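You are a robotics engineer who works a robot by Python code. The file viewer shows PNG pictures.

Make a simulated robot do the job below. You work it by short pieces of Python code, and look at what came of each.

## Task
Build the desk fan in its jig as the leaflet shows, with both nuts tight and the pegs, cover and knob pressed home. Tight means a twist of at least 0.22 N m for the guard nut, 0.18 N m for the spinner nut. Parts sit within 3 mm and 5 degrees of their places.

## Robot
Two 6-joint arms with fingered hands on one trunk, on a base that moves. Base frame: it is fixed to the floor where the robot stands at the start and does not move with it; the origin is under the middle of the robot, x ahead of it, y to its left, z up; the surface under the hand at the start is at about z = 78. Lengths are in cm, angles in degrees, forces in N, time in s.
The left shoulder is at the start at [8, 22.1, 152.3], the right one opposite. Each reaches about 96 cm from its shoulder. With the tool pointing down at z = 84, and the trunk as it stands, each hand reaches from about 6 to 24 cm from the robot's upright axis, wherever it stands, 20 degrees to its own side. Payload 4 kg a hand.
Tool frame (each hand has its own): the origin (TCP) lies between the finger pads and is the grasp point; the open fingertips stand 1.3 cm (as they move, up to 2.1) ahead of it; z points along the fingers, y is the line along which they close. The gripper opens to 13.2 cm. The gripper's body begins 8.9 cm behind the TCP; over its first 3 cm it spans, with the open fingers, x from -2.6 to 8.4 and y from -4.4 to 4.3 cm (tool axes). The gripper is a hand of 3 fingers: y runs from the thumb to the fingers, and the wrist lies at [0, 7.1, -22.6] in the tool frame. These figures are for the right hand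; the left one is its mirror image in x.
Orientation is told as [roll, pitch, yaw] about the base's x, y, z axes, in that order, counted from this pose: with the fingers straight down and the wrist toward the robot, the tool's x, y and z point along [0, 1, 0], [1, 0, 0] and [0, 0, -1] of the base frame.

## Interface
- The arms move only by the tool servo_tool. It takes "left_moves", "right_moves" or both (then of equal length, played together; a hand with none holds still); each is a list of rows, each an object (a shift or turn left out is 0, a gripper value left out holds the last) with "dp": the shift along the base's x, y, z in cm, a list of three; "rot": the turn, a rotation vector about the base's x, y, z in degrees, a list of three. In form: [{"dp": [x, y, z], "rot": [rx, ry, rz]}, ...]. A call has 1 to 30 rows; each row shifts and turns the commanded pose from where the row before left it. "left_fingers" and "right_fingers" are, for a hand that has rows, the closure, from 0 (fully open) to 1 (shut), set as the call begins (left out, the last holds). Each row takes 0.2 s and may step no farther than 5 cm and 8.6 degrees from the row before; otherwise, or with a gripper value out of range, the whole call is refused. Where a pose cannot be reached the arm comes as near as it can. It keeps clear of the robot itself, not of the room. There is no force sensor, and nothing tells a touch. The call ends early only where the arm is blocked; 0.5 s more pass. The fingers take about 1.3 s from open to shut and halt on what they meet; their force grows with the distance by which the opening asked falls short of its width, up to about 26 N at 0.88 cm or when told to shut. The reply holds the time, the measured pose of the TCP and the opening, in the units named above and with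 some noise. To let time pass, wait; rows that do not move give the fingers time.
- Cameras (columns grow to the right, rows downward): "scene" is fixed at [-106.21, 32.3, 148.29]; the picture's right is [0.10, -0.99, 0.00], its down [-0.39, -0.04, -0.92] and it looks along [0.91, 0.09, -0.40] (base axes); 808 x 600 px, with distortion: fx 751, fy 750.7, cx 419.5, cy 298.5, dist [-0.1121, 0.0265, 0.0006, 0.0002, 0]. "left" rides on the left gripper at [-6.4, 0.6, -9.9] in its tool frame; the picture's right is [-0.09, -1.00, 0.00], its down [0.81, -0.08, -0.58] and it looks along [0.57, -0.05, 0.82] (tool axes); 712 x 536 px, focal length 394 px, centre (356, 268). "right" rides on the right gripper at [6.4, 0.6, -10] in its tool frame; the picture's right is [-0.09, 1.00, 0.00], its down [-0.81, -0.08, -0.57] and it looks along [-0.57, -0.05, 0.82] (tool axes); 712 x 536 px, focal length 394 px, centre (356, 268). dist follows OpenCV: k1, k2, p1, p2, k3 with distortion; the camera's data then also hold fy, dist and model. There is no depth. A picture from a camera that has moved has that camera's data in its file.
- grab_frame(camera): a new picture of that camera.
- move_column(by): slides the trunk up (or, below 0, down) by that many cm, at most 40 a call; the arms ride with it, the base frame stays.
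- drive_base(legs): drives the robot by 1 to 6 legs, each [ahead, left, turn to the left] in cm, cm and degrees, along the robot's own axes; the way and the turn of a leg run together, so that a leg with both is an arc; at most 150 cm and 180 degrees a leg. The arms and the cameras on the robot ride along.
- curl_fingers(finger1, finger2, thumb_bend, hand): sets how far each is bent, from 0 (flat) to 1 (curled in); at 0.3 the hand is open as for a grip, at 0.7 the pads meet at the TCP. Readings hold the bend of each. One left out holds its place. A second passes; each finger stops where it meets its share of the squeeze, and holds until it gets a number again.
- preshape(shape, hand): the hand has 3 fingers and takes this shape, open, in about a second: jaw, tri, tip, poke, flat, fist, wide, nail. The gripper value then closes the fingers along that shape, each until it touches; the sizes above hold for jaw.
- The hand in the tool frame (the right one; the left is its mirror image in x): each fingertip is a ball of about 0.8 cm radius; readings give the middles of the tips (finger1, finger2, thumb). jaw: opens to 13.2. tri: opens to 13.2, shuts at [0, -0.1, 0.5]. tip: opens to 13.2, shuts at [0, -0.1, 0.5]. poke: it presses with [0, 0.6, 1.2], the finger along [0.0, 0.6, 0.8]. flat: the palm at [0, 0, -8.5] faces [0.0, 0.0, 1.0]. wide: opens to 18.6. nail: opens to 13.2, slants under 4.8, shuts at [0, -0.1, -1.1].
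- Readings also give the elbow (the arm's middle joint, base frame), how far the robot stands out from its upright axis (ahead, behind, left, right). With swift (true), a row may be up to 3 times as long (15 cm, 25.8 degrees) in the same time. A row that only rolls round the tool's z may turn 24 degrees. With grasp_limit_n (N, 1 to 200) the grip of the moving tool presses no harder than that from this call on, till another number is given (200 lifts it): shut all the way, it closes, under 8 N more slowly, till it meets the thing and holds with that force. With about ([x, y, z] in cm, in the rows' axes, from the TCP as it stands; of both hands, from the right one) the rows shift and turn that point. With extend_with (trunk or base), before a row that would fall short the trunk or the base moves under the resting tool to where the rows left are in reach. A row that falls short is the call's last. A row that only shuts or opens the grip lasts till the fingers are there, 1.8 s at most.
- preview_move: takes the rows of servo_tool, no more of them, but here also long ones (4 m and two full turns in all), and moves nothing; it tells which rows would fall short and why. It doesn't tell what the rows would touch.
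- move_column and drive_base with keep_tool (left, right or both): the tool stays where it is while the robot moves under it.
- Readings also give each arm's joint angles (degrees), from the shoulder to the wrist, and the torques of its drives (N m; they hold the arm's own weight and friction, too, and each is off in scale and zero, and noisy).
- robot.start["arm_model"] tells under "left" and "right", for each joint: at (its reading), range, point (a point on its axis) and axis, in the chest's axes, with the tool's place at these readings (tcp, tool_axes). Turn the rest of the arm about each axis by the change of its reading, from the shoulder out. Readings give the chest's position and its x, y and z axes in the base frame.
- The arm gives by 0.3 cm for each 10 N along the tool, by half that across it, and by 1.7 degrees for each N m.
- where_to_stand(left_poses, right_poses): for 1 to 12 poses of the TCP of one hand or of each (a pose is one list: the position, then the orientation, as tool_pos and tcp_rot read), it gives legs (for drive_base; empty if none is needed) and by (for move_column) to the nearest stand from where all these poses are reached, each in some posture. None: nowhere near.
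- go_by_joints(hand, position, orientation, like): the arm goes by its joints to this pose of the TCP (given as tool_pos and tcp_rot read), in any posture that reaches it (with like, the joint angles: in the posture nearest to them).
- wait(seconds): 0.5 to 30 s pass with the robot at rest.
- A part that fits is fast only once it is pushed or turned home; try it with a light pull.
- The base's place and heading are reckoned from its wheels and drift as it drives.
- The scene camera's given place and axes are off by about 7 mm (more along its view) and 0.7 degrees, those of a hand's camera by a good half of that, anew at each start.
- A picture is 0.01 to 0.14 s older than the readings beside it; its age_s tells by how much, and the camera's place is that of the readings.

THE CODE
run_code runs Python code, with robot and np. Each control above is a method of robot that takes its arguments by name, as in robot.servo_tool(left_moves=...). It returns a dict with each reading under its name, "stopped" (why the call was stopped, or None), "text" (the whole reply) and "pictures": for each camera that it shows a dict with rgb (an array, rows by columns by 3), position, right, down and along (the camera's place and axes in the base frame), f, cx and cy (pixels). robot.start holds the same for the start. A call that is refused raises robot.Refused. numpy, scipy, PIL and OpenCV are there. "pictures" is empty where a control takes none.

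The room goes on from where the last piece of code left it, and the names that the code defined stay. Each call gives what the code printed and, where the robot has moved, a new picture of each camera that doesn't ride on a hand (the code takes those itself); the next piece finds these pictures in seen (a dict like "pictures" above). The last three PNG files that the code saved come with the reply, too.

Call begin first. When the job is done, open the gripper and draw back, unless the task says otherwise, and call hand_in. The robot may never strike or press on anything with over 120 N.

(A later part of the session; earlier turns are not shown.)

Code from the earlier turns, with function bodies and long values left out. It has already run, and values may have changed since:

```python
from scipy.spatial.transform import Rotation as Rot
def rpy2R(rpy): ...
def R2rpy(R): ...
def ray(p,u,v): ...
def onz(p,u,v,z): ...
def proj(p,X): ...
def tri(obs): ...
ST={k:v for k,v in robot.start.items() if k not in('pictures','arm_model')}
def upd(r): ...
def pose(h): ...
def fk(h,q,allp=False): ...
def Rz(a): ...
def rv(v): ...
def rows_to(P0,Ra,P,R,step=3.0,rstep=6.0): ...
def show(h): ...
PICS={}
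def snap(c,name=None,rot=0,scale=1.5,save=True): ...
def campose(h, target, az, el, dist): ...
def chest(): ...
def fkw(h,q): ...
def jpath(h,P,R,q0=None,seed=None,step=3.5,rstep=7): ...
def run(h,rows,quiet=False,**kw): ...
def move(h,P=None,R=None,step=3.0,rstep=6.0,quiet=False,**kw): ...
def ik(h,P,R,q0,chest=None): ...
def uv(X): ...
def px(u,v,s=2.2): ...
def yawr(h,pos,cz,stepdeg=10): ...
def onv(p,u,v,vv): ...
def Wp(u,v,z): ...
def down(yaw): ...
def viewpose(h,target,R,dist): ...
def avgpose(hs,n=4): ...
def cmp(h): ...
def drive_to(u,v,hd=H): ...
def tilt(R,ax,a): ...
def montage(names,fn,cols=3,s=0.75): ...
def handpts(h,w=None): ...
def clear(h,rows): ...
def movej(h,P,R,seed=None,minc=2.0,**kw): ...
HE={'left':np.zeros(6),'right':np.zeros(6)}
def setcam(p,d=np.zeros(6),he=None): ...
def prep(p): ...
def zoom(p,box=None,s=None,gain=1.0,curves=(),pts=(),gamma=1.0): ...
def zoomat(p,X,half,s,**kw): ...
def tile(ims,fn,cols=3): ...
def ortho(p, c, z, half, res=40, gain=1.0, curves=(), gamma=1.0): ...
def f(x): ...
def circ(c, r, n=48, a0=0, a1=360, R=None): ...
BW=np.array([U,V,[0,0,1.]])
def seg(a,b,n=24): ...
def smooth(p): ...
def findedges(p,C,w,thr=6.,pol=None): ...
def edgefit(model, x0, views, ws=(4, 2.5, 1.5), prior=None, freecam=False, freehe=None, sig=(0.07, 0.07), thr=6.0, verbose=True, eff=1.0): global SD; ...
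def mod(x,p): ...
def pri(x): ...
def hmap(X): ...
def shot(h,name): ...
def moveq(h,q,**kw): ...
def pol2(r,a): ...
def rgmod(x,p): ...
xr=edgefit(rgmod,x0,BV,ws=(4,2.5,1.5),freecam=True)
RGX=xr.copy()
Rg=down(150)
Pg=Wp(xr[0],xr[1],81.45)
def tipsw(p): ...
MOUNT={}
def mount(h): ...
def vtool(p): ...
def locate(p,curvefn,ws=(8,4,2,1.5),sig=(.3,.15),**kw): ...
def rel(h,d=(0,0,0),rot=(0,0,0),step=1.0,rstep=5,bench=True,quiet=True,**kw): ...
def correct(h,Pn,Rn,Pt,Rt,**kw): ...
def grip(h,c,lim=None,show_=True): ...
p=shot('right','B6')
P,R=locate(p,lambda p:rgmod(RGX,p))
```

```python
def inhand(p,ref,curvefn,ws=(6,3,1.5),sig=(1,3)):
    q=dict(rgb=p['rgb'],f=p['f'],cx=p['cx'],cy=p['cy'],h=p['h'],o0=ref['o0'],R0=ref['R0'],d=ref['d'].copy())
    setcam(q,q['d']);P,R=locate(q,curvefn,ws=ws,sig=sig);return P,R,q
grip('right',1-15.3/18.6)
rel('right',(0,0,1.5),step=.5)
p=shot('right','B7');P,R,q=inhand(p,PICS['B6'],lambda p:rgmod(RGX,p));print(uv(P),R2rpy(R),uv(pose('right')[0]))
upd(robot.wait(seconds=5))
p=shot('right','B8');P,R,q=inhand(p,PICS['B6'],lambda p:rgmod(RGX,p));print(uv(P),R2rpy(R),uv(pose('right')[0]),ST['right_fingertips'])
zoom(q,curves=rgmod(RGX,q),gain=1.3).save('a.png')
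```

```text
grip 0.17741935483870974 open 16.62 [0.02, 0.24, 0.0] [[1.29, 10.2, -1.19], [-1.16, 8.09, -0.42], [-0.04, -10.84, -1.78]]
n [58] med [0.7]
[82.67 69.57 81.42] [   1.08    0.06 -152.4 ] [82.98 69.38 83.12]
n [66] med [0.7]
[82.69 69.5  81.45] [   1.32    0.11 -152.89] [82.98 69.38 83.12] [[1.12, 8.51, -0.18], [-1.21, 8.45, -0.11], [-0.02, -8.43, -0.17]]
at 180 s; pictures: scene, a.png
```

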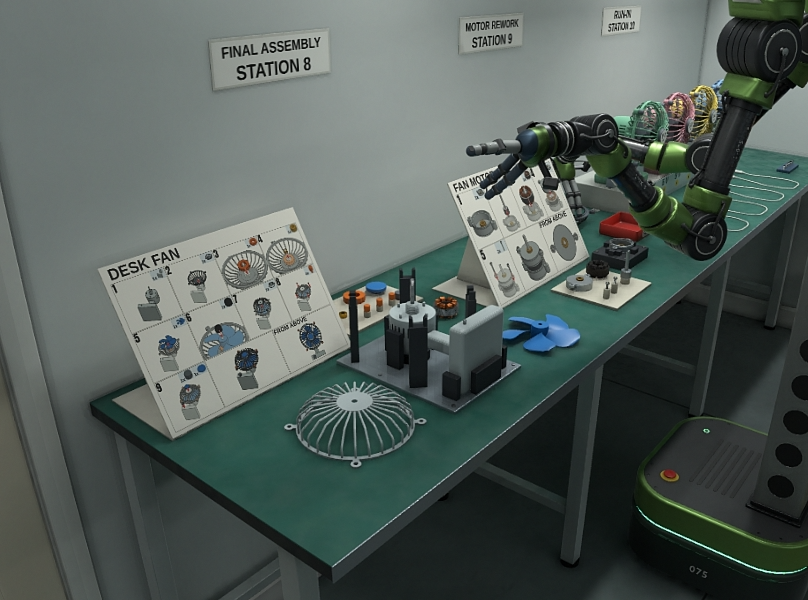

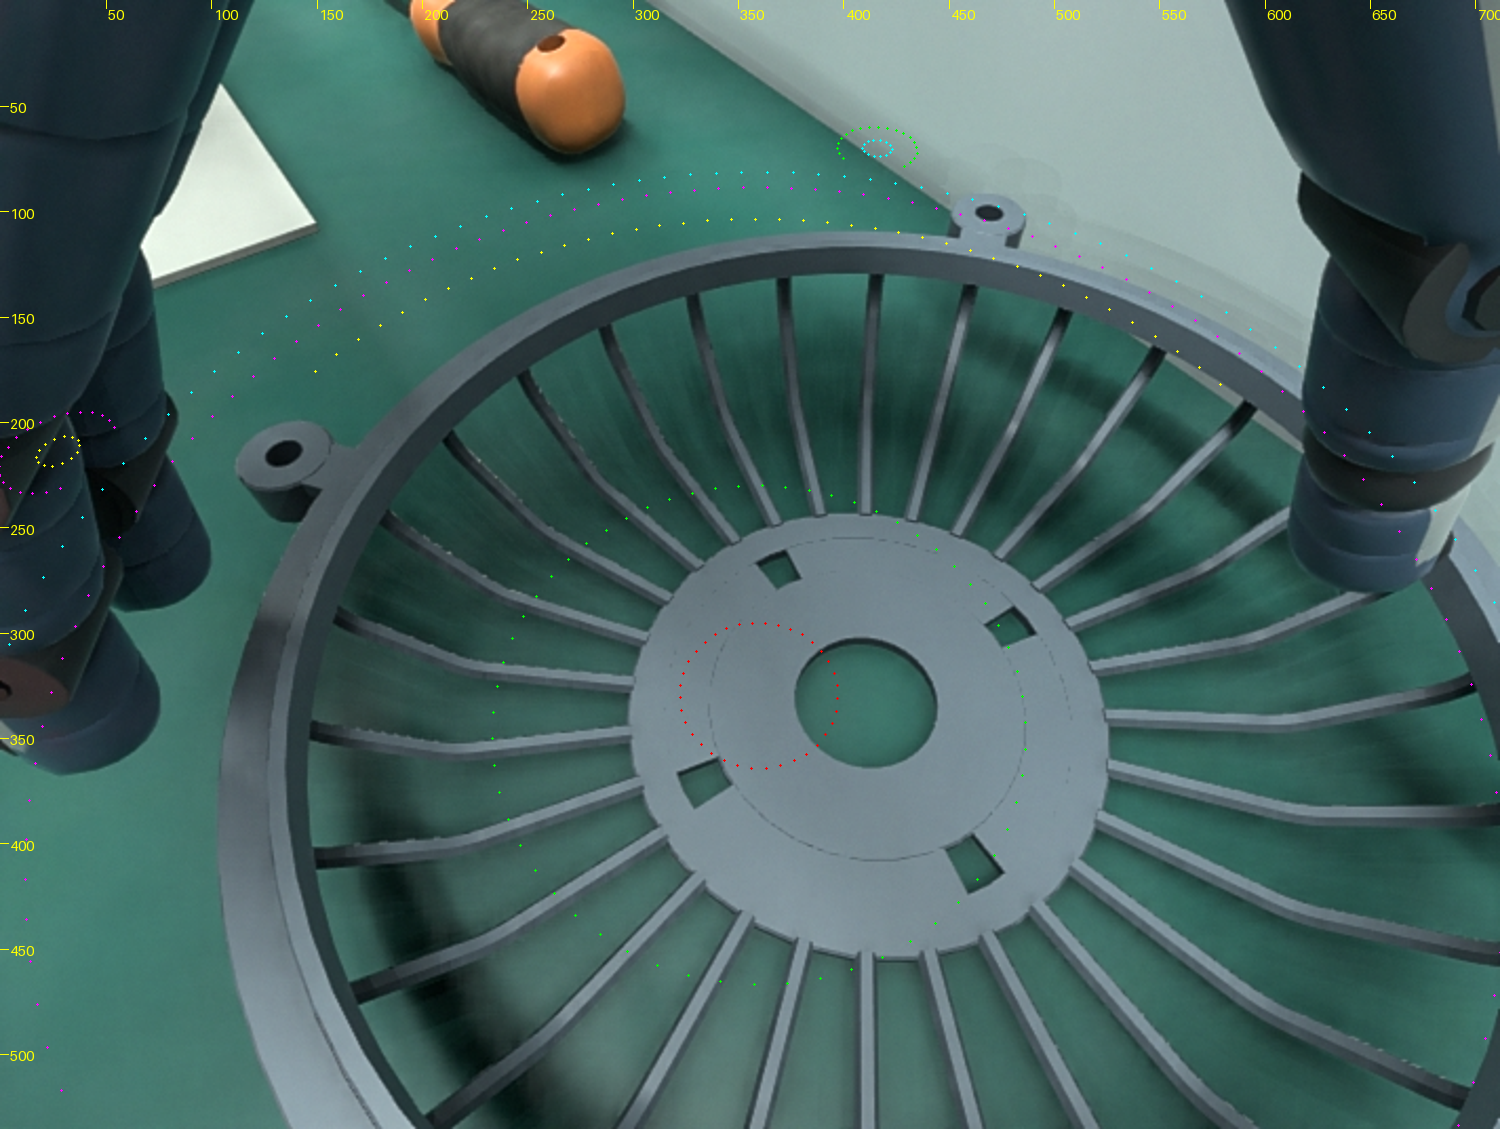

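```python
rel('right',(0,0,1.5));grip('right',.36);rel('right',(0,0,6),step=2)
p=shot('right','B9')
ortho(p,(83,70),81.77,13,42,gain=1.4).save('a.png')
```

```text
grip 0.36 open 11.83 [0.35, 0.35, 0.34] [[1.17, 6.61, 0.67], [-1.16, 6.57, 0.65], [0.0, -6.53, 0.51]]
at 184 s; pictures: scene, a.png
```

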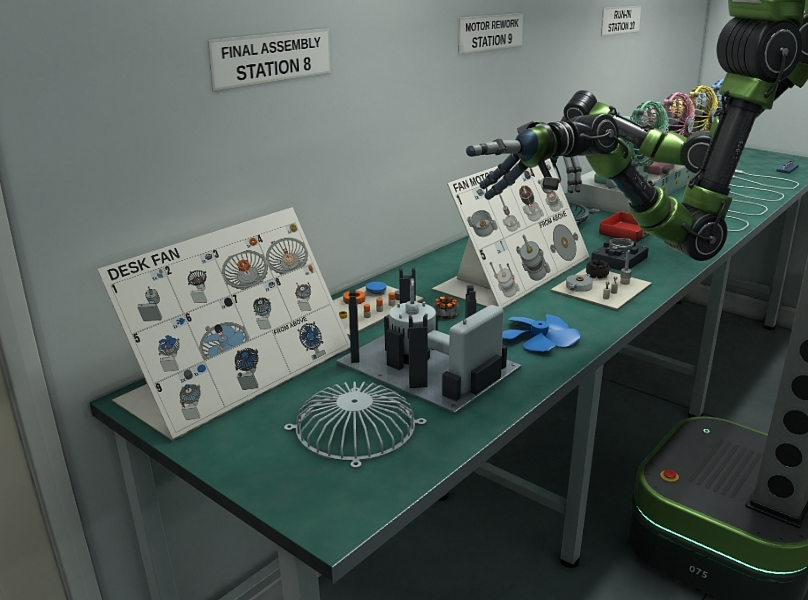

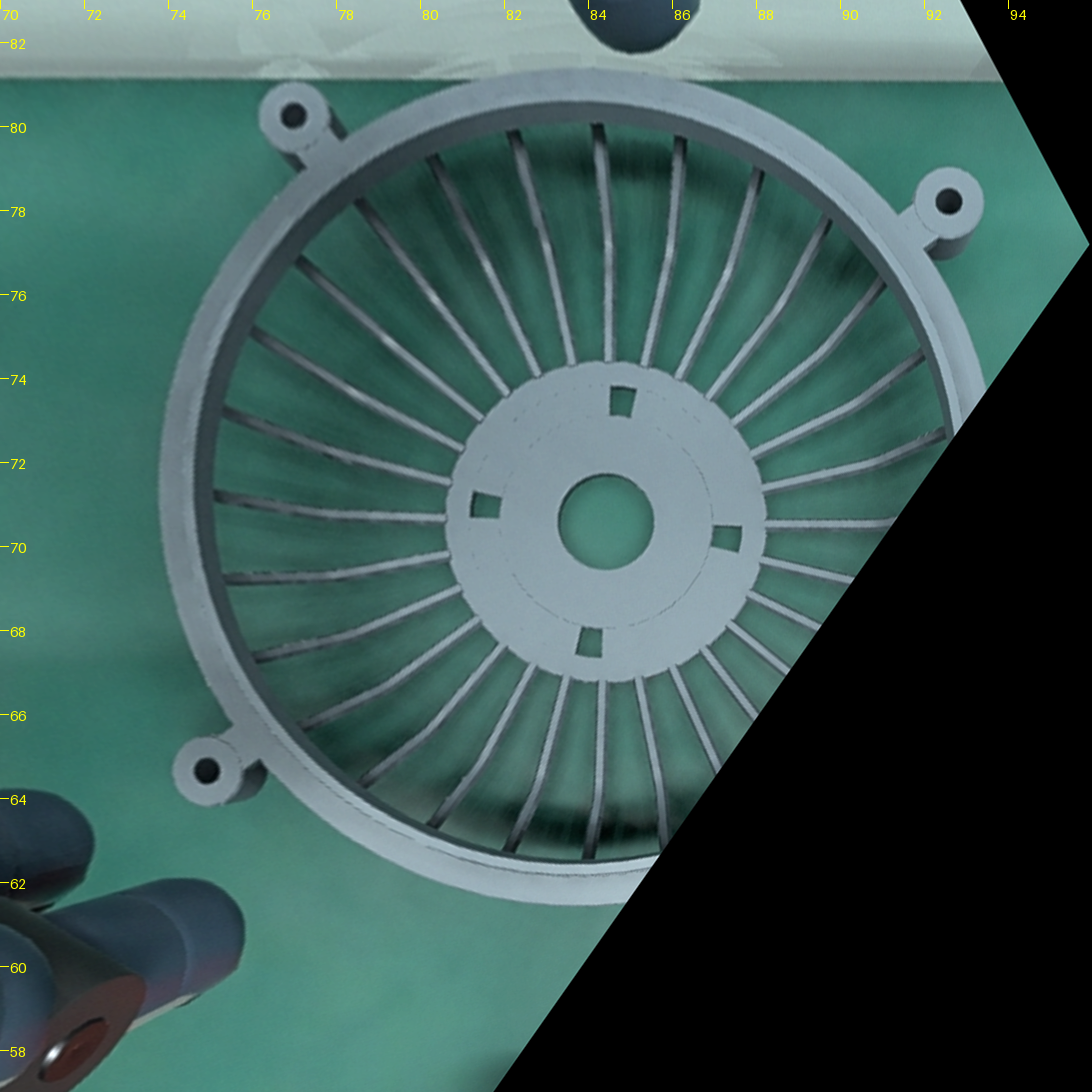

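```python
def rgpose(y): x=RGX.copy();x[:3]=y;return x
y=edgefit(lambda y,p:rgmod(rgpose(y),p),[83.75,71.45,-7.5],['B9'],ws=(6,3,1.5),freecam=True);print(y)
RGOLD=RGX.copy();RGX=rgpose(y)
def spokes(x,prof):
    L=[]
    for k in range(28):
        a=x[2]+(k+.5)*360/28;pts=[np.array([x[0],x[1],z])+pol2(r,a) for r,z in prof]
        L.append(np.concatenate([seg(a_,b_,5) for a_,b_ in zip(pts,pts[1:])]))
    return [np.concatenate(L)]
prof=[(4.5,78.35),(7.4,78.9),(9.5,80.2),(9.5,81.4)]
zoom('B2',(150,130,560,420),gain=1.5,curves=spokes(RGOLD,prof)).save('a.png')
zoom('B6',gain=1.5,curves=spokes(RGOLD,prof)).save('b.png')
```

```text
n [396] med [0.11]
[83.79 71.41 -7.49]
at 184 s; pictures: a.png, b.png
```

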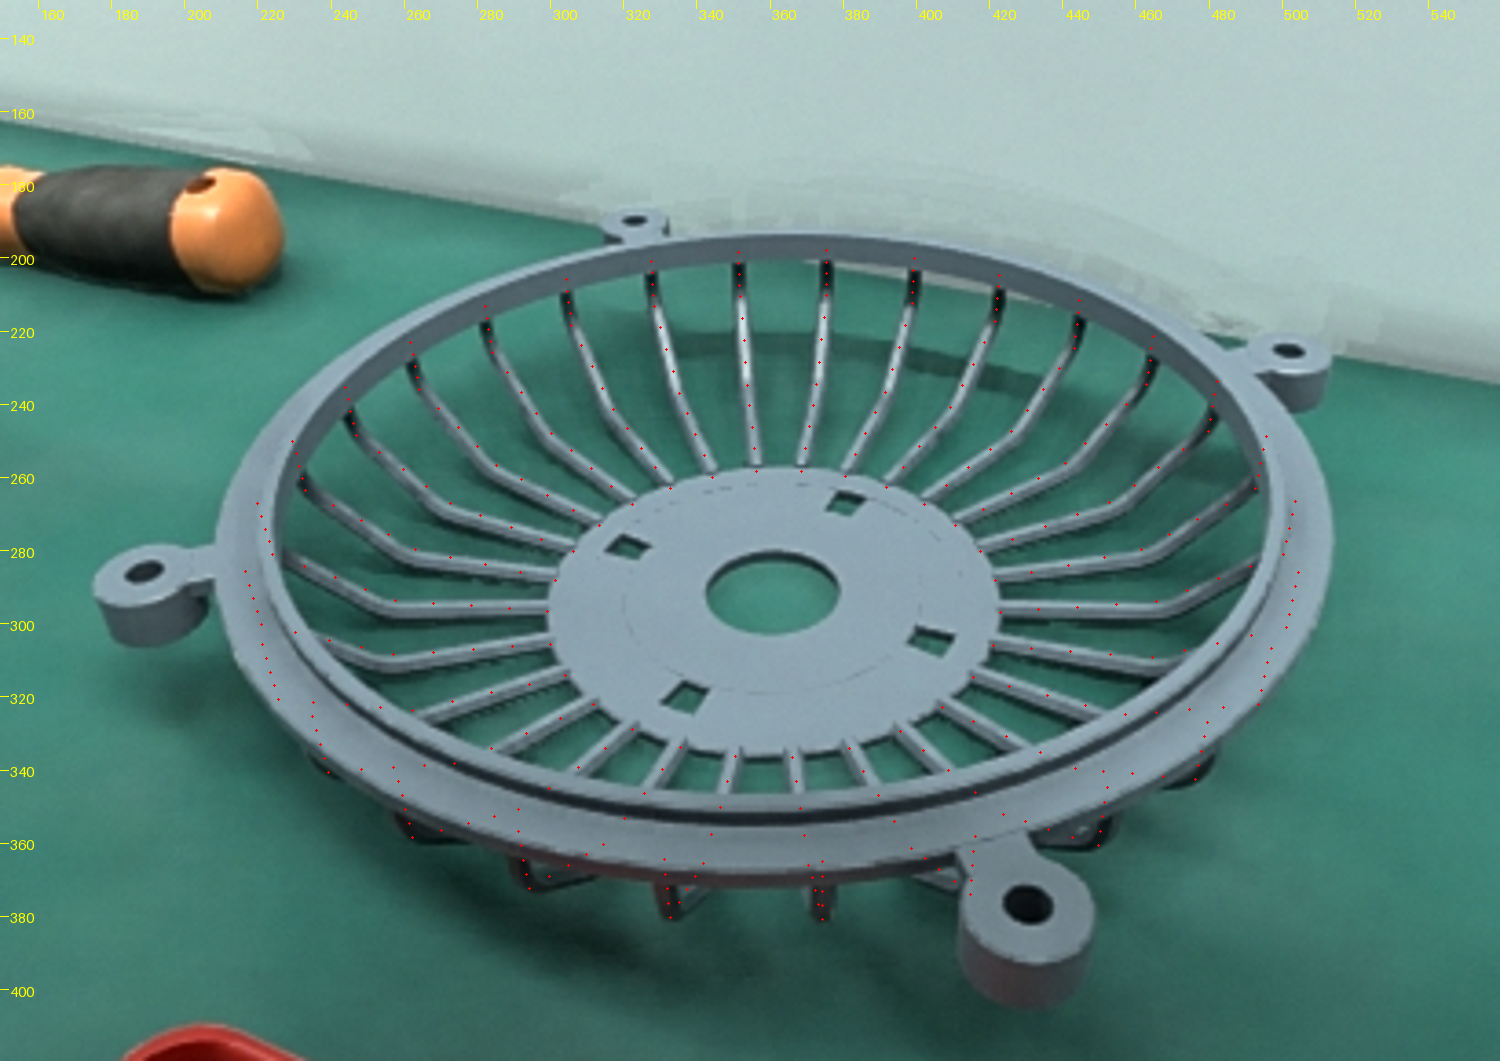

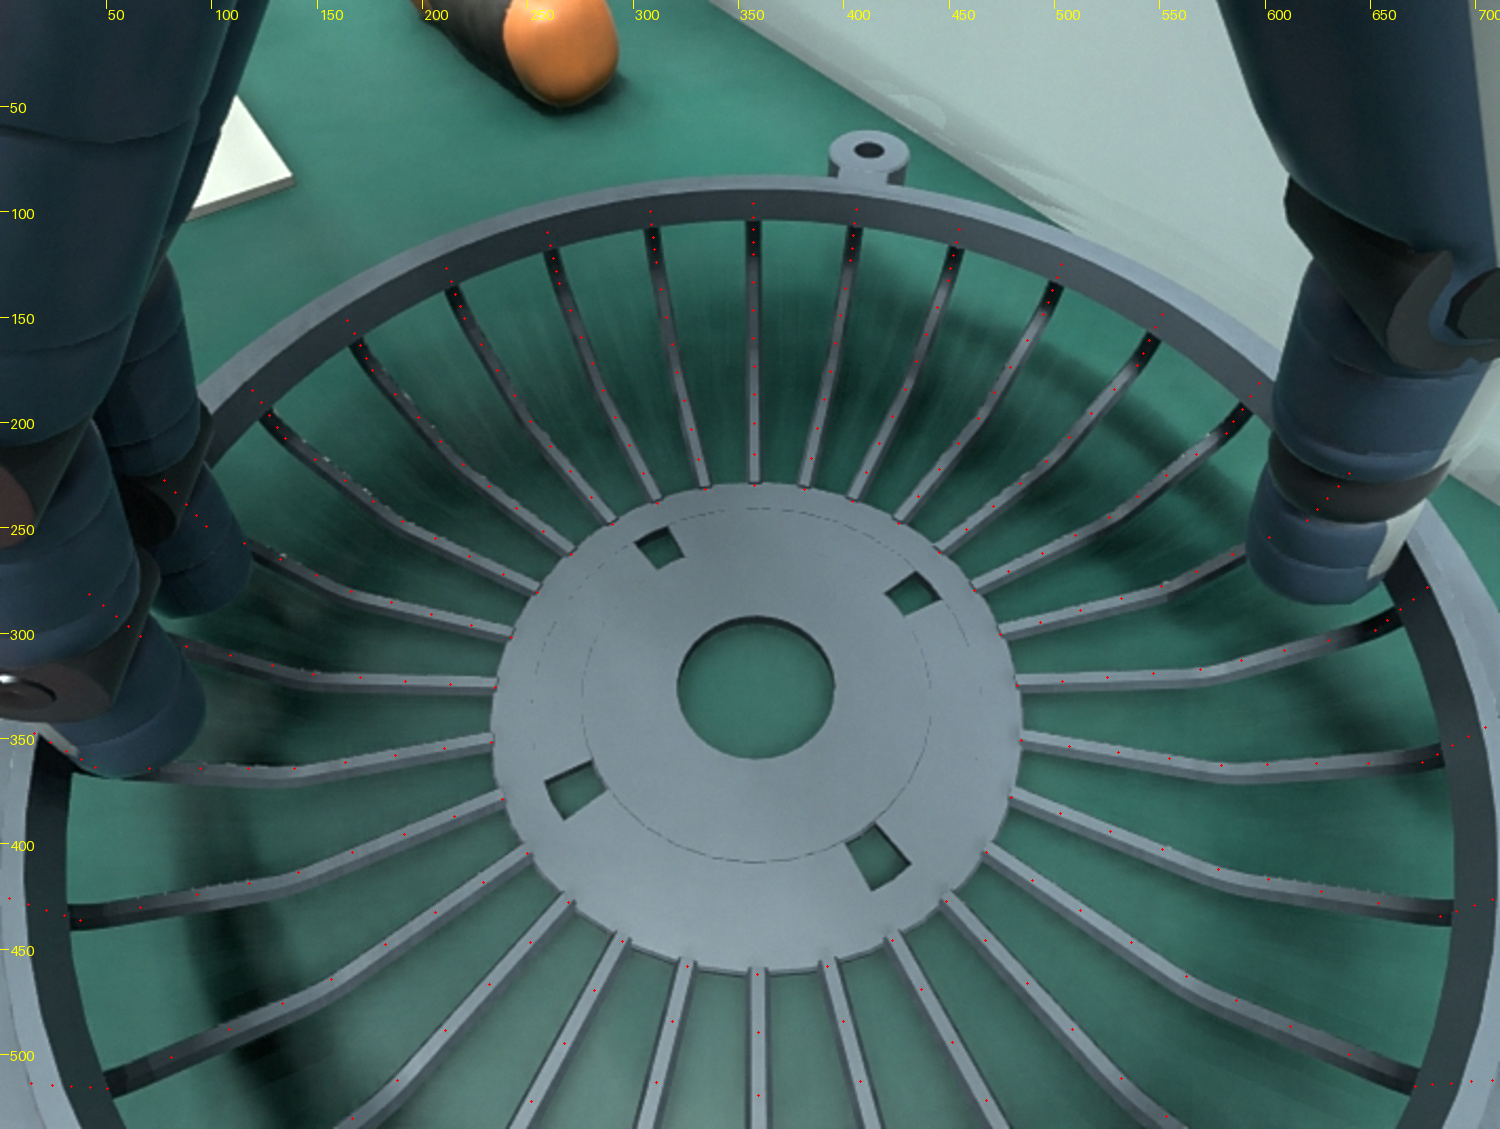

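```python
Rg=down(147);Pg=Wp(RGX[0],RGX[1],81.05)
print(ik('right',Pg,Rg,ST['right_joint angles']))
move('right',Pg+[0,0,3],Rg,step=2,quiet=True);grip('right',.31)
p=shot('right','B10');P,R=locate(p,lambda p:rgmod(RGX,p));print(uv(P),R2rpy(R))
correct('right',P,R,Pg,Rg)
p=shot('right','B11');P,R=locate(p,lambda p:rgmod(RGX,p));print(uv(P),R2rpy(R),'goal',uv(Pg),R2rpy(Rg))
if np.linalg.norm(P-Pg)<.25:
    grip('right',1-14.0/18.6);grip('right',1-15.0/18.6)
    p=shot('right','B12');P,R=locate(p,lambda p:rgmod(RGX,p));print(uv(P),R2rpy(R))
    zoom(p,curves=rgmod(RGX,p),pts=[P+R@t for t in p['tips']],gain=1.3).save('a.png')
```

```text
(array([ -14.02,   32.38,    0.  ,   60.64,  -30.58,  -66.27, -127.83]), np.float64(1.5242244439672885e-12))
grip 0.31 open 12.84 [0.31, 0.31, 0.32] [[1.15, 7.29, 0.45], [-1.15, 7.21, 0.45], [0.05, -7.23, 0.38]]
n [324] med [0.15]
[83.78 71.43 84.11] [  -0.48   -0.07 -156.02]
n [258] med [0.11]
[83.8  71.49 80.99] [   0.2     0.22 -155.98] goal [83.79 71.41 81.05] [   0.    0. -156.]
grip 0.24731182795698925 open 13.82 [0.27, 0.26, 0.3] [[1.23, 7.7, 0.35], [-1.23, 7.82, 0.36], [0.01, -7.87, 0.23]]
grip 0.19354838709677424 open 14.74 [0.25, 0.25, 0.31] [[1.13, 8.05, 0.19], [-1.2, 8.05, 0.09], [-0.04, -8.05, 0.15]]
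n [262] med [0.12]
[83.73 71.33 80.91] [   0.07    0.22 -155.92]
at 191 s; pictures: scene, a.png
```

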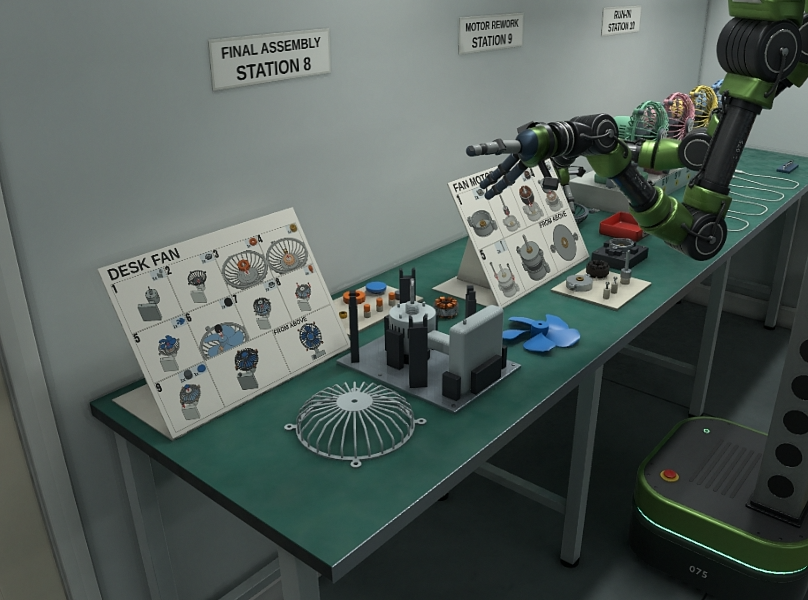

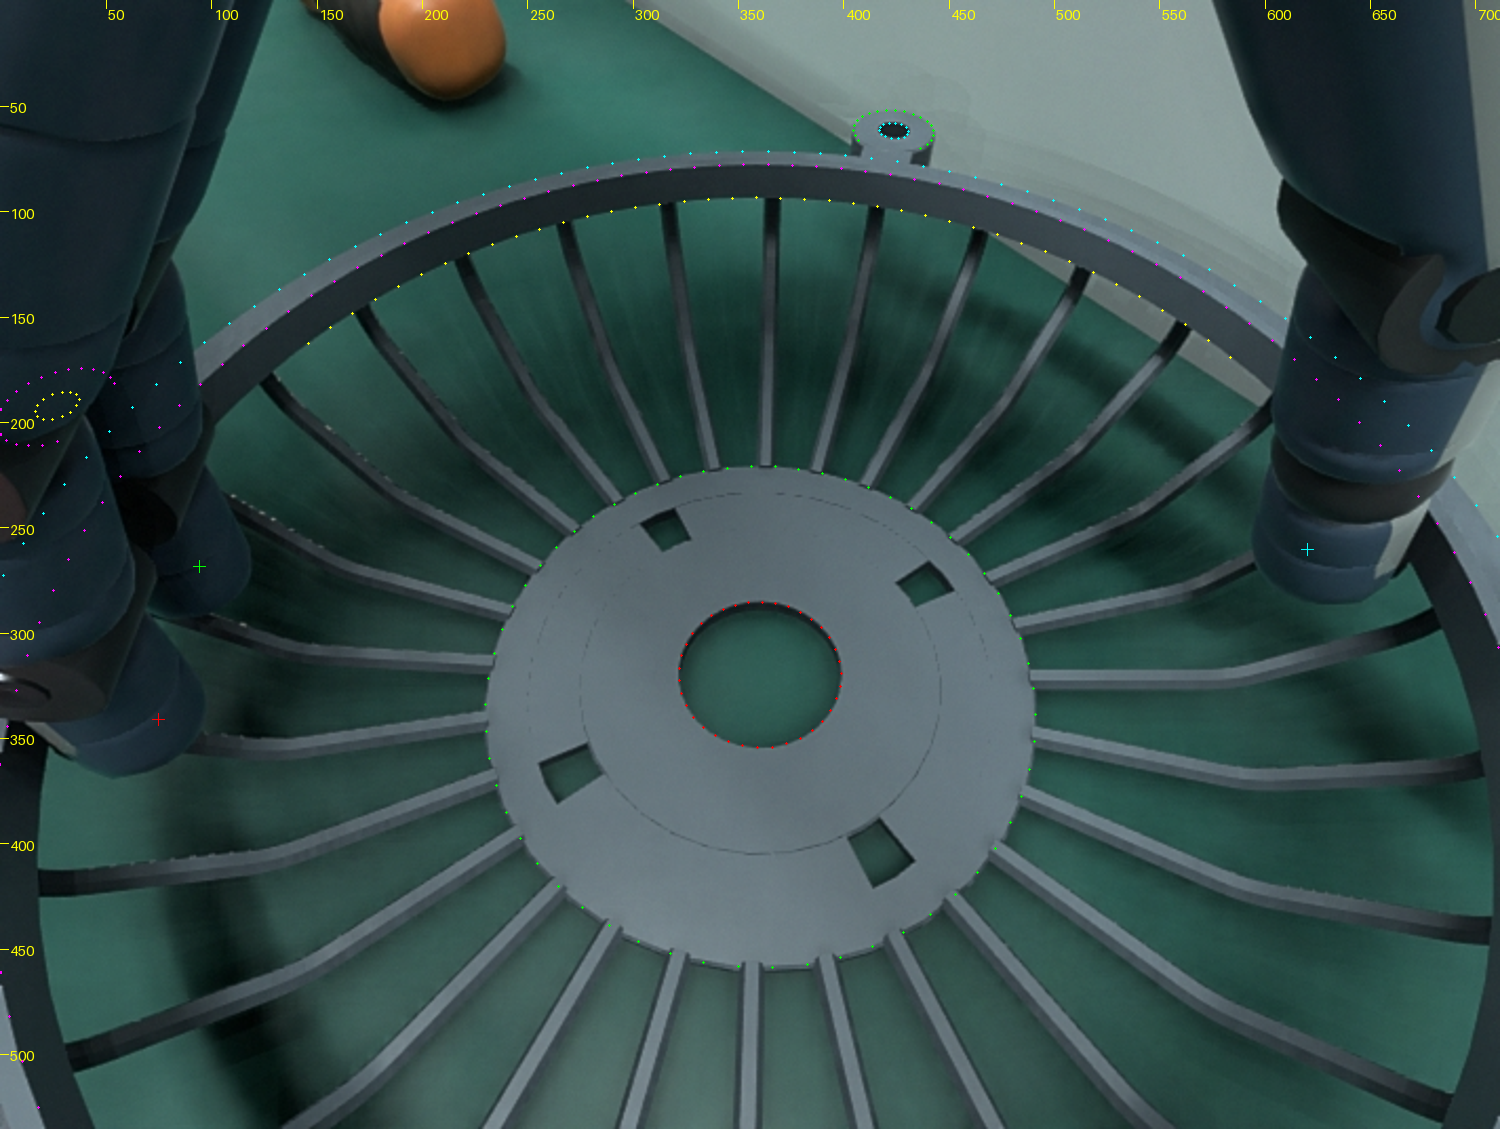

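```python
rel('right',(0,0,1.5),step=.5)
p=shot('right','B13');P,R,q=inhand(p,PICS['B12'],lambda p:rgmod(RGX,p));print(uv(P),R2rpy(R),uv(pose('right')[0]))
upd(robot.wait(seconds=10))
p=shot('right','B14');P,R,q=inhand(p,PICS['B12'],lambda p:rgmod(RGX,p));print(uv(P),R2rpy(R),uv(pose('right')[0]),ST['right_fingertips'],ST['right_opening'])
zoom(q,curves=rgmod(RGX,q),gain=1.3).save('a.png')
```

```text
n [263] med [0.13]
[83.74 71.34 80.9 ] [   0.11    0.23 -155.92] [83.85 71.31 82.56]
n [38] med [0.52]
[83.77 71.43 80.9 ] [  -1.44   -1.13 -155.04] [83.85 71.3  82.58] [[1.2, 8.24, 0.07], [-1.18, 8.26, 0.01], [-0.03, -8.39, -0.09]] 14.85
at 203 s; pictures: scene, a.png
```

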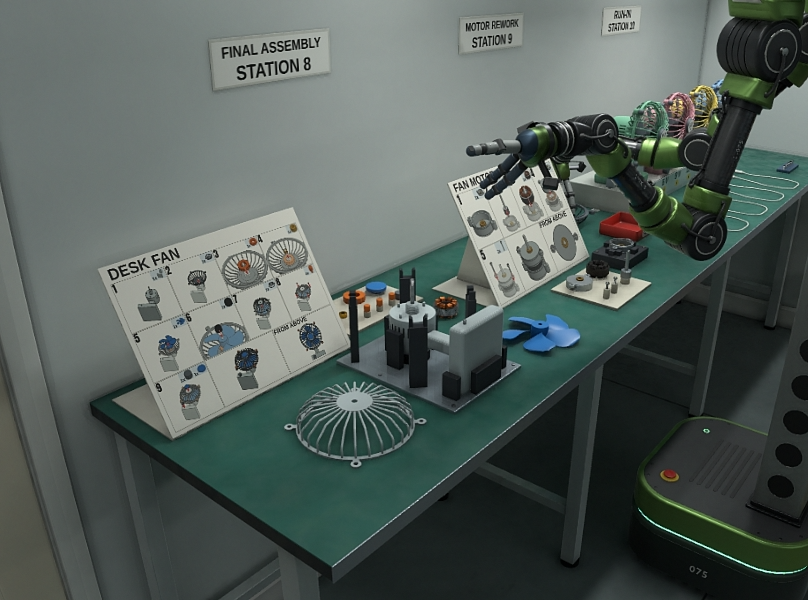

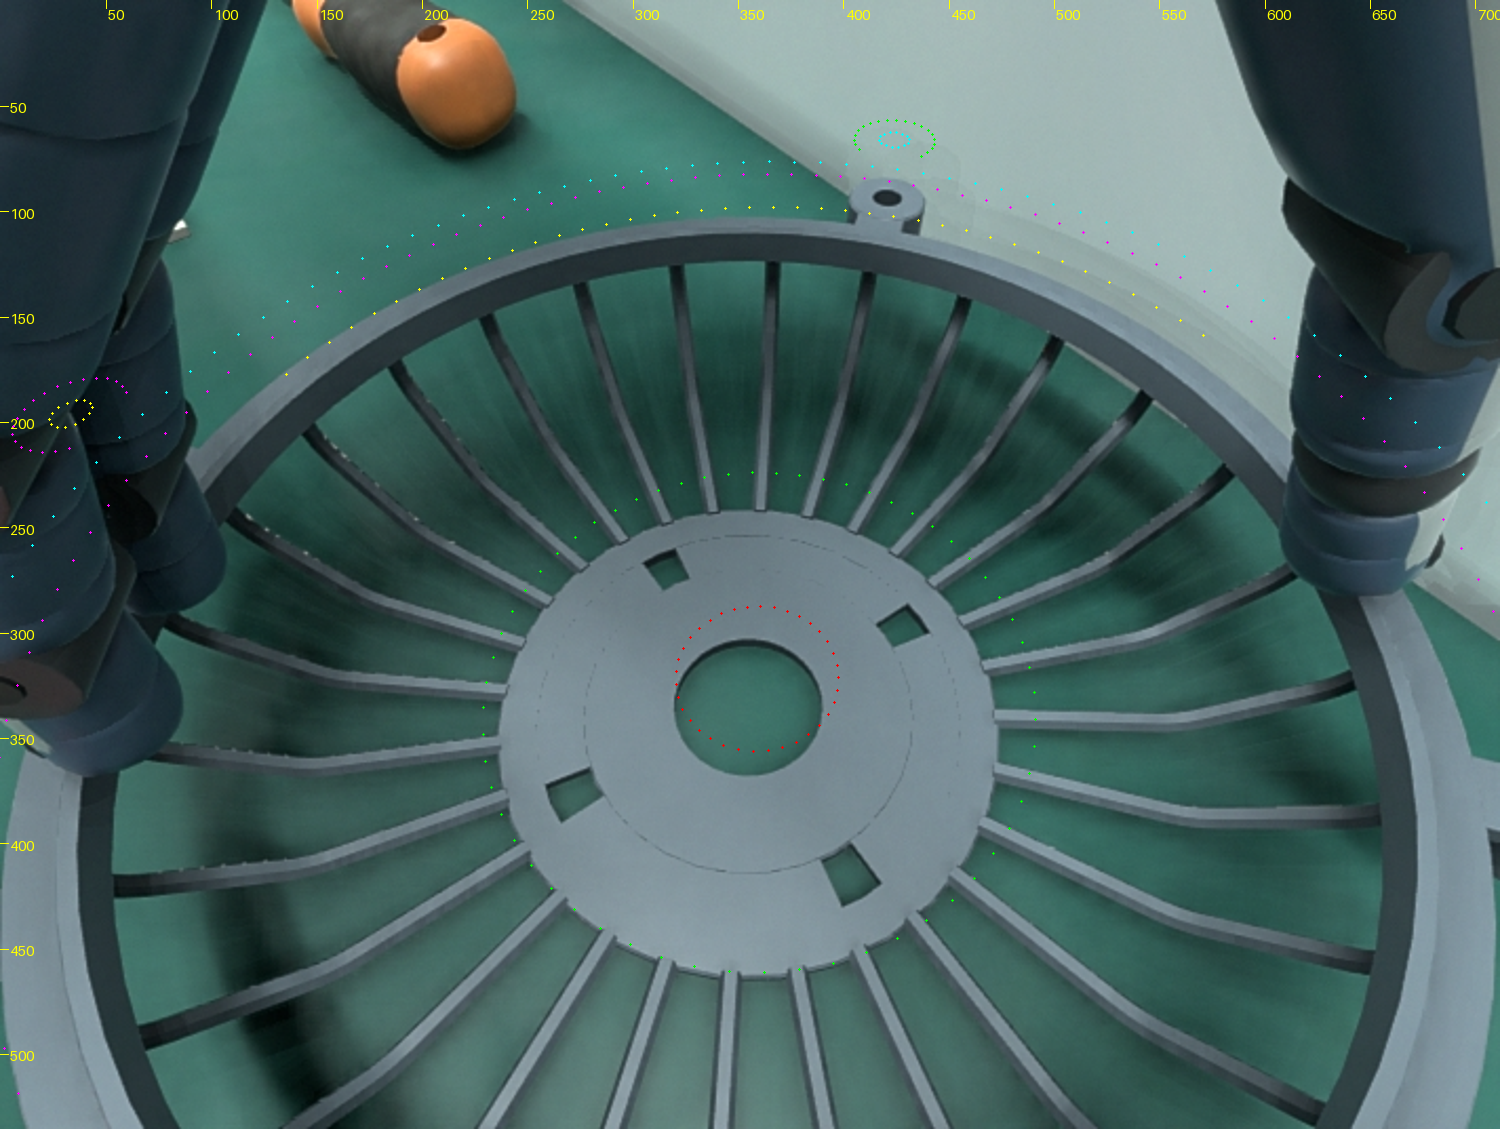

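```python
rel('right',(0,0,1.5));grip('right',.5);rel('right',(0,0,4),step=2)
upd(robot.preshape(shape='jaw',hand='right'))
Rg=down(170);move('right',Wp(RGX[0]+2,RGX[1]-5,91),Rg,quiet=True)
p=shot('right','B15')
y=edgefit(lambda y,p:rgmod(rgpose(y),p),RGX[:3],['B15'],ws=(8,4,2,1.5),freecam=True);print(y);RGX=rgpose(y)
zoom(p,curves=rgmod(RGX,p),gain=1.3).save('a.png')
Pg=Wp(*(np.r_[RGX[:2],82.05]+pol2(9.42,260)));print(uv(Pg),ik('right',Pg,Rg,ST['right_joint angles']))
```

```text
grip 0.5 open 9.25 [0.42, 0.42, 0.42] [[1.23, 5.34, 0.54], [-1.13, 5.37, 0.53], [0.04, -5.52, 0.43]]
n [480] med [0.13]
[83.72 71.44 -8.93]
[82.08 62.16 82.05] (array([ -15.84,   14.98,    0.  ,   89.04,  -17.22,  -67.76, -153.5 ]), np.float64(2.3325390266441273e-14))
at 210 s; pictures: scene, a.png
```

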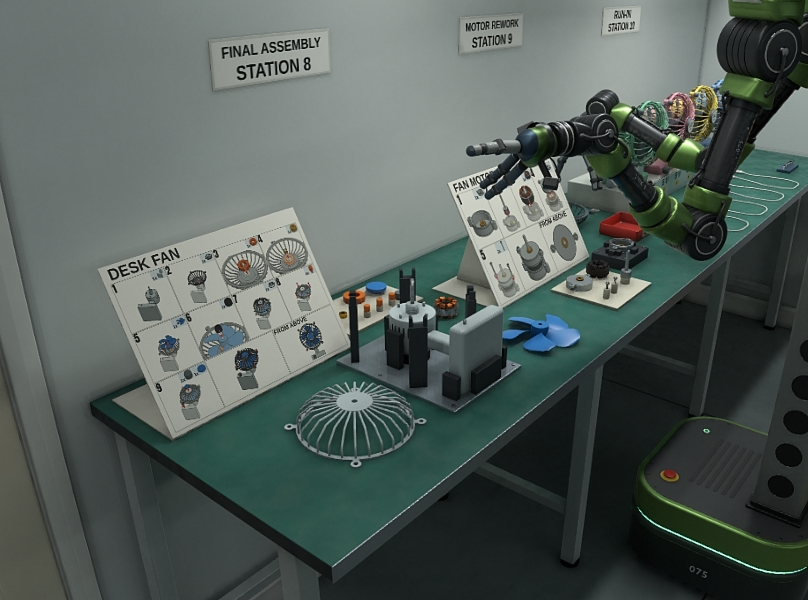

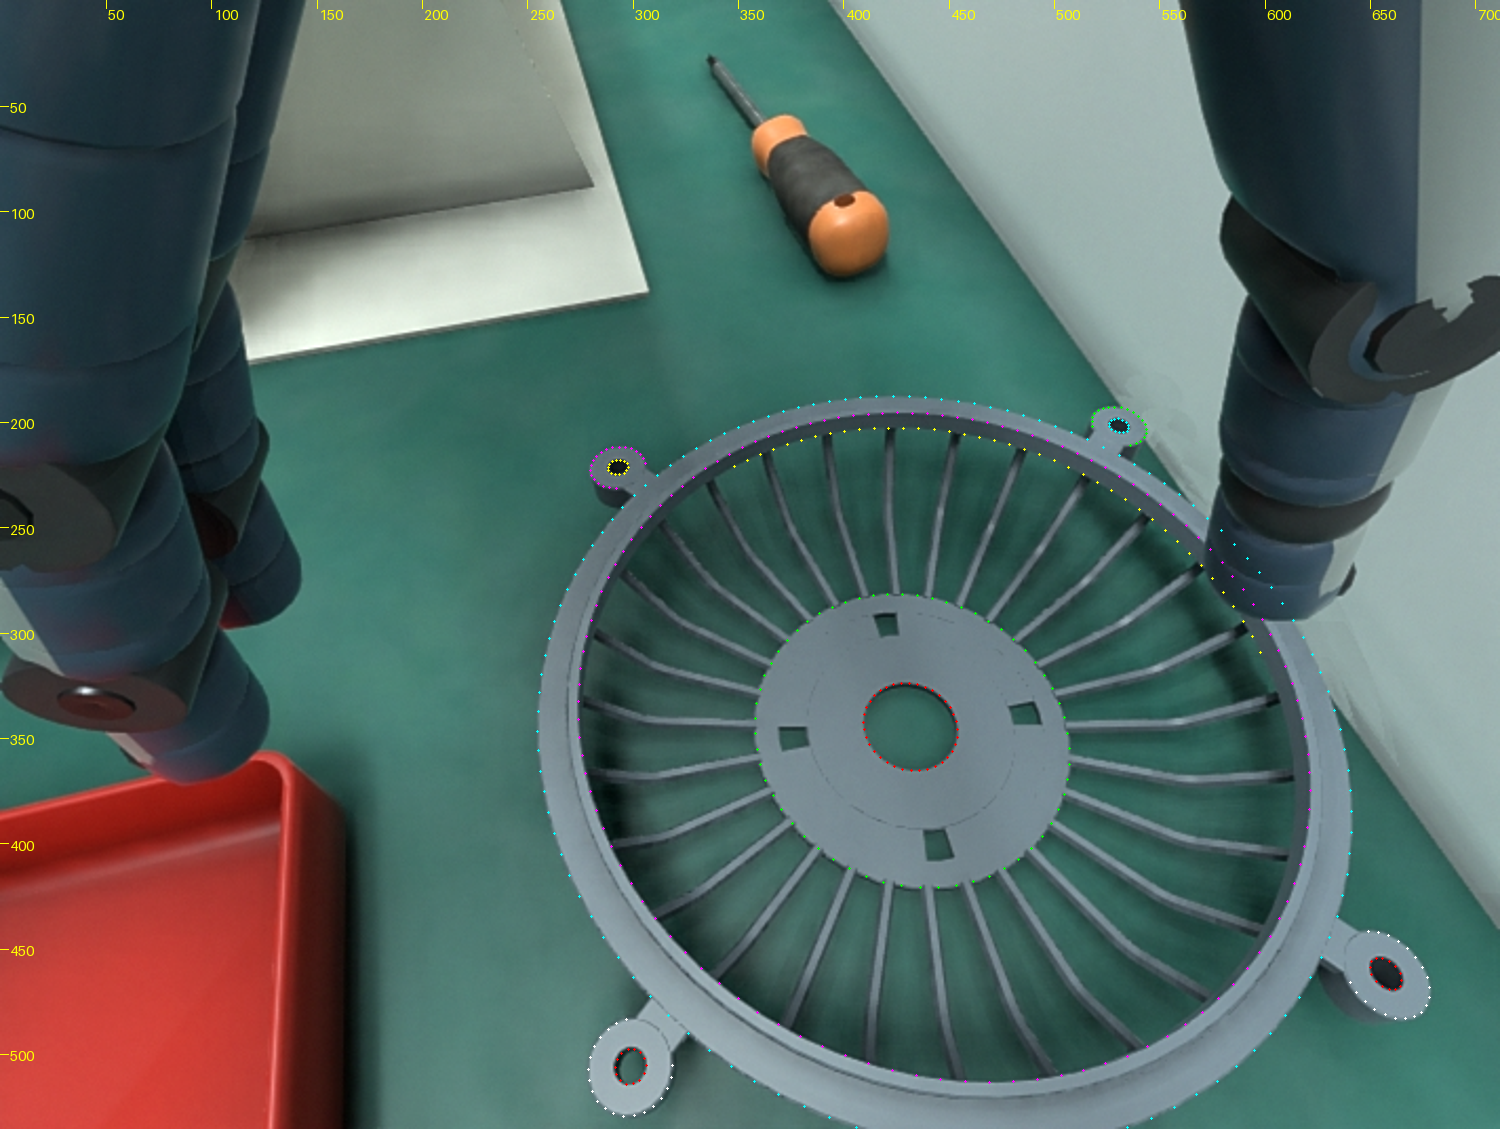

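```python
Rg=down(161);Pg=Wp(*(np.r_[RGX[:2],82.07]+pol2(9.40,251)))
grip('right',1-3.2/13.2)
move('right',Pg+[0,0,2.5],Rg,step=2,quiet=True)
p=shot('right','B16');P,R=locate(p,lambda p:rgmod(RGX,p));print(uv(P),R2rpy(R))
correct('right',P,R,Pg,Rg)
p=shot('right','B17');P,R=locate(p,lambda p:rgmod(RGX,p));print(uv(P),R2rpy(R),'goal',uv(Pg),R2rpy(Rg))
zoom(p,curves=rgmod(RGX,p),pts=[P+R@t for t in p['tips']],gain=1.3).save('a.png')
```

```text
grip 0.7575757575757576 open 3.11 [0.6, 0.61, 0.61] [[1.19, 2.44, 0.5], [-1.2, 2.42, 0.47], [0.01, -2.42, 0.43]]
n [233] med [0.16]
[80.51 62.36 84.31] [  -0.37    0.09 -142.05]
n [211] med [0.17]
[80.61 62.59 82.13] [  -0.28   -0.05 -141.96] goal [80.66 62.55 82.07] [   0.    0. -142.]
at 216 s; pictures: scene, a.png
```

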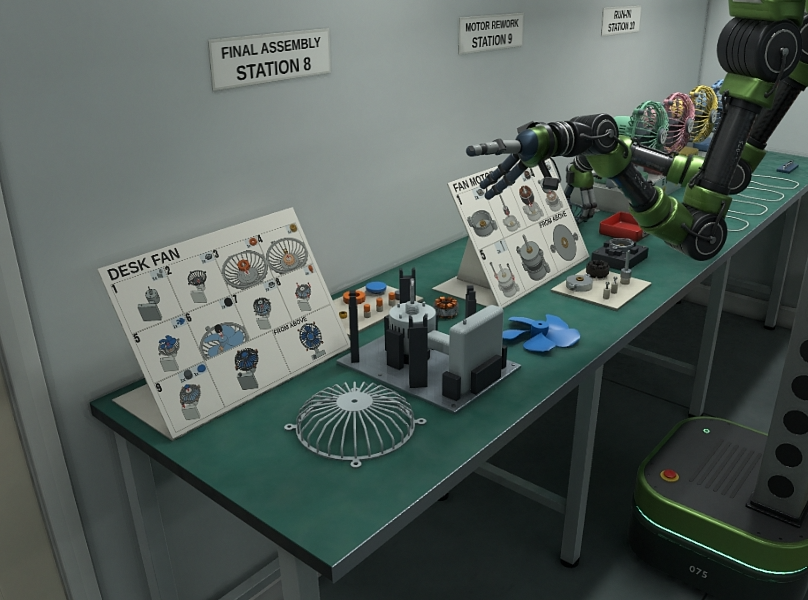

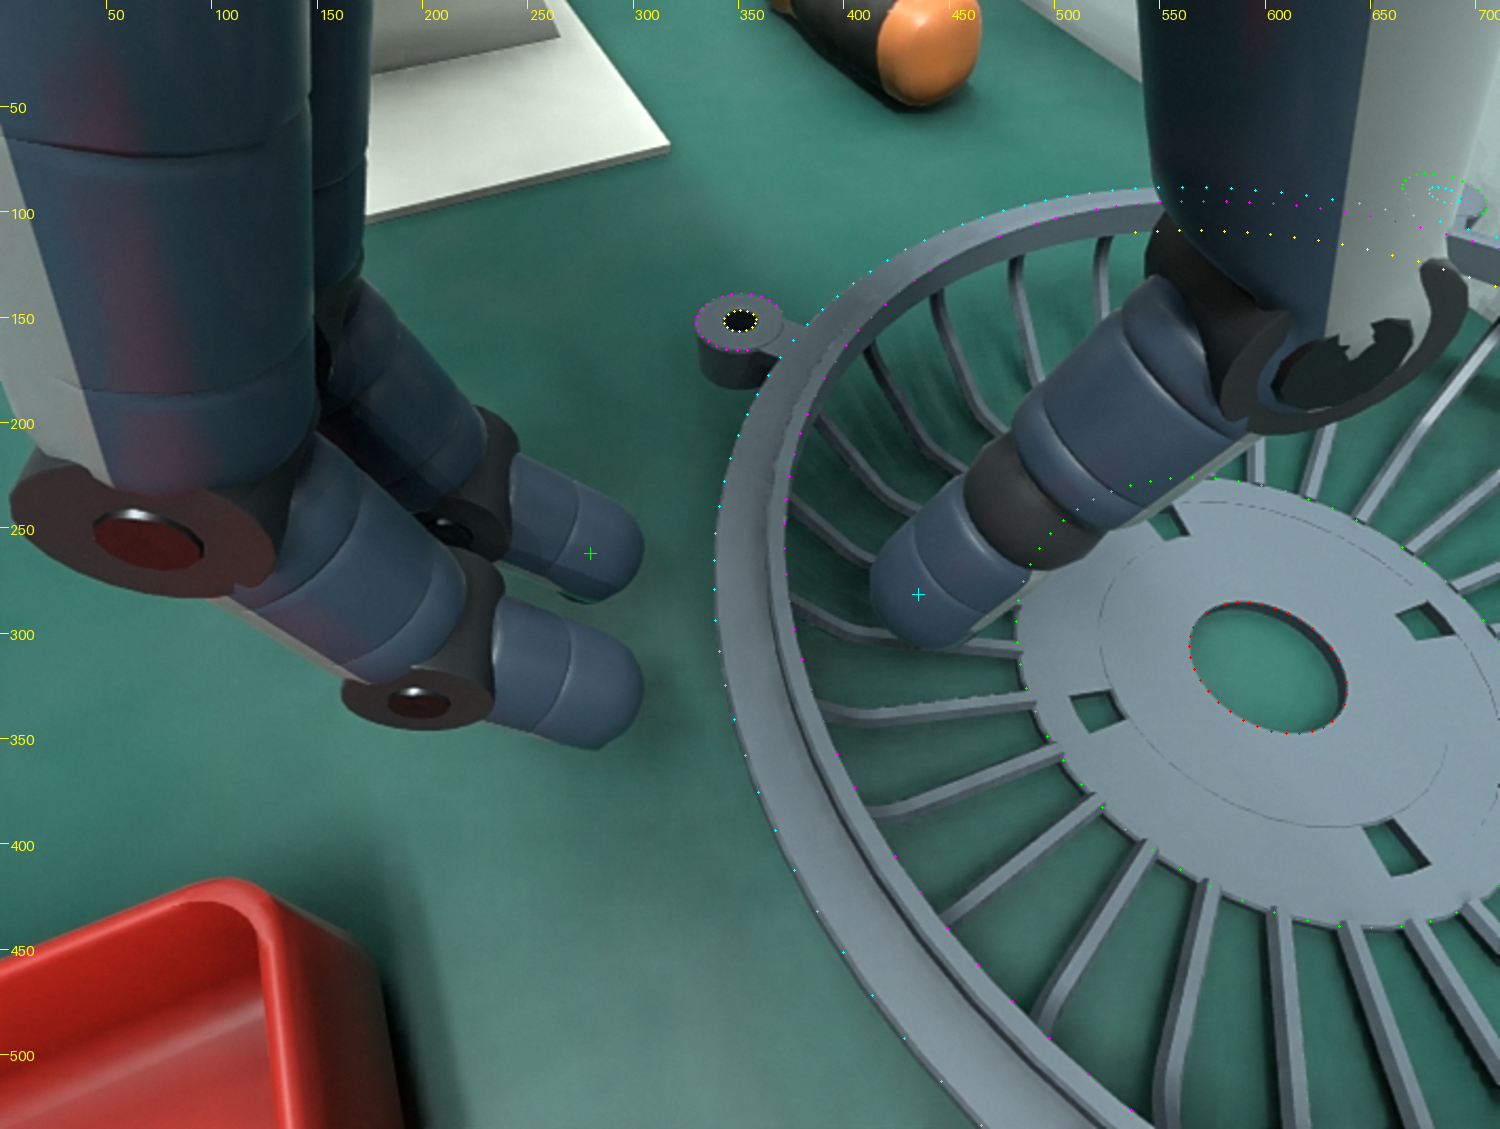

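```python
grip('right',1,lim=6)
p=shot('right','B18');P,R,q=inhand(p,PICS['B17'],lambda p:rgmod(RGX,p));print(uv(P),R2rpy(R),ST['right_fingertips'],ST['right_opening'])
grip('right',1,lim=25)
p=shot('right','B19');P,R,q=inhand(p,q,lambda p:rgmod(RGX,p));print(uv(P),R2rpy(R),ST['right_fingertips'],ST['right_opening'])
zoom(q,curves=rgmod(RGX,q),pts=[P+R@t for t in p['tips']],gain=1.3).save('a.png')
```

```text
grip 1 open 0.43 [0.68, 0.68, 0.69] [[1.22, 1.13, 0.55], [-1.24, 1.2, 0.45], [0.0, -0.99, 0.47]]
n [236] med [0.17]
[80.61 62.67 82.18] [  -0.26   -0.6  -142.73] [[1.2, 1.1, 0.64], [-1.24, 1.2, 0.45], [0.0, -0.99, 0.47]] 0.43
grip 1 open 0.29 [0.73, 0.72, 0.78] [[1.14, 0.29, 0.15], [-1.13, 0.39, 0.22], [0.01, 0.06, -0.15]]
n [112] med [0.51]
[80.65 62.56 82.03] [  -2.36   -1.48 -142.55] [[1.2, 0.37, 0.51], [-1.19, 0.5, 0.39], [-0.02, -0.22, 0.33]] 0.01
at 219 s; pictures: scene, a.png
```

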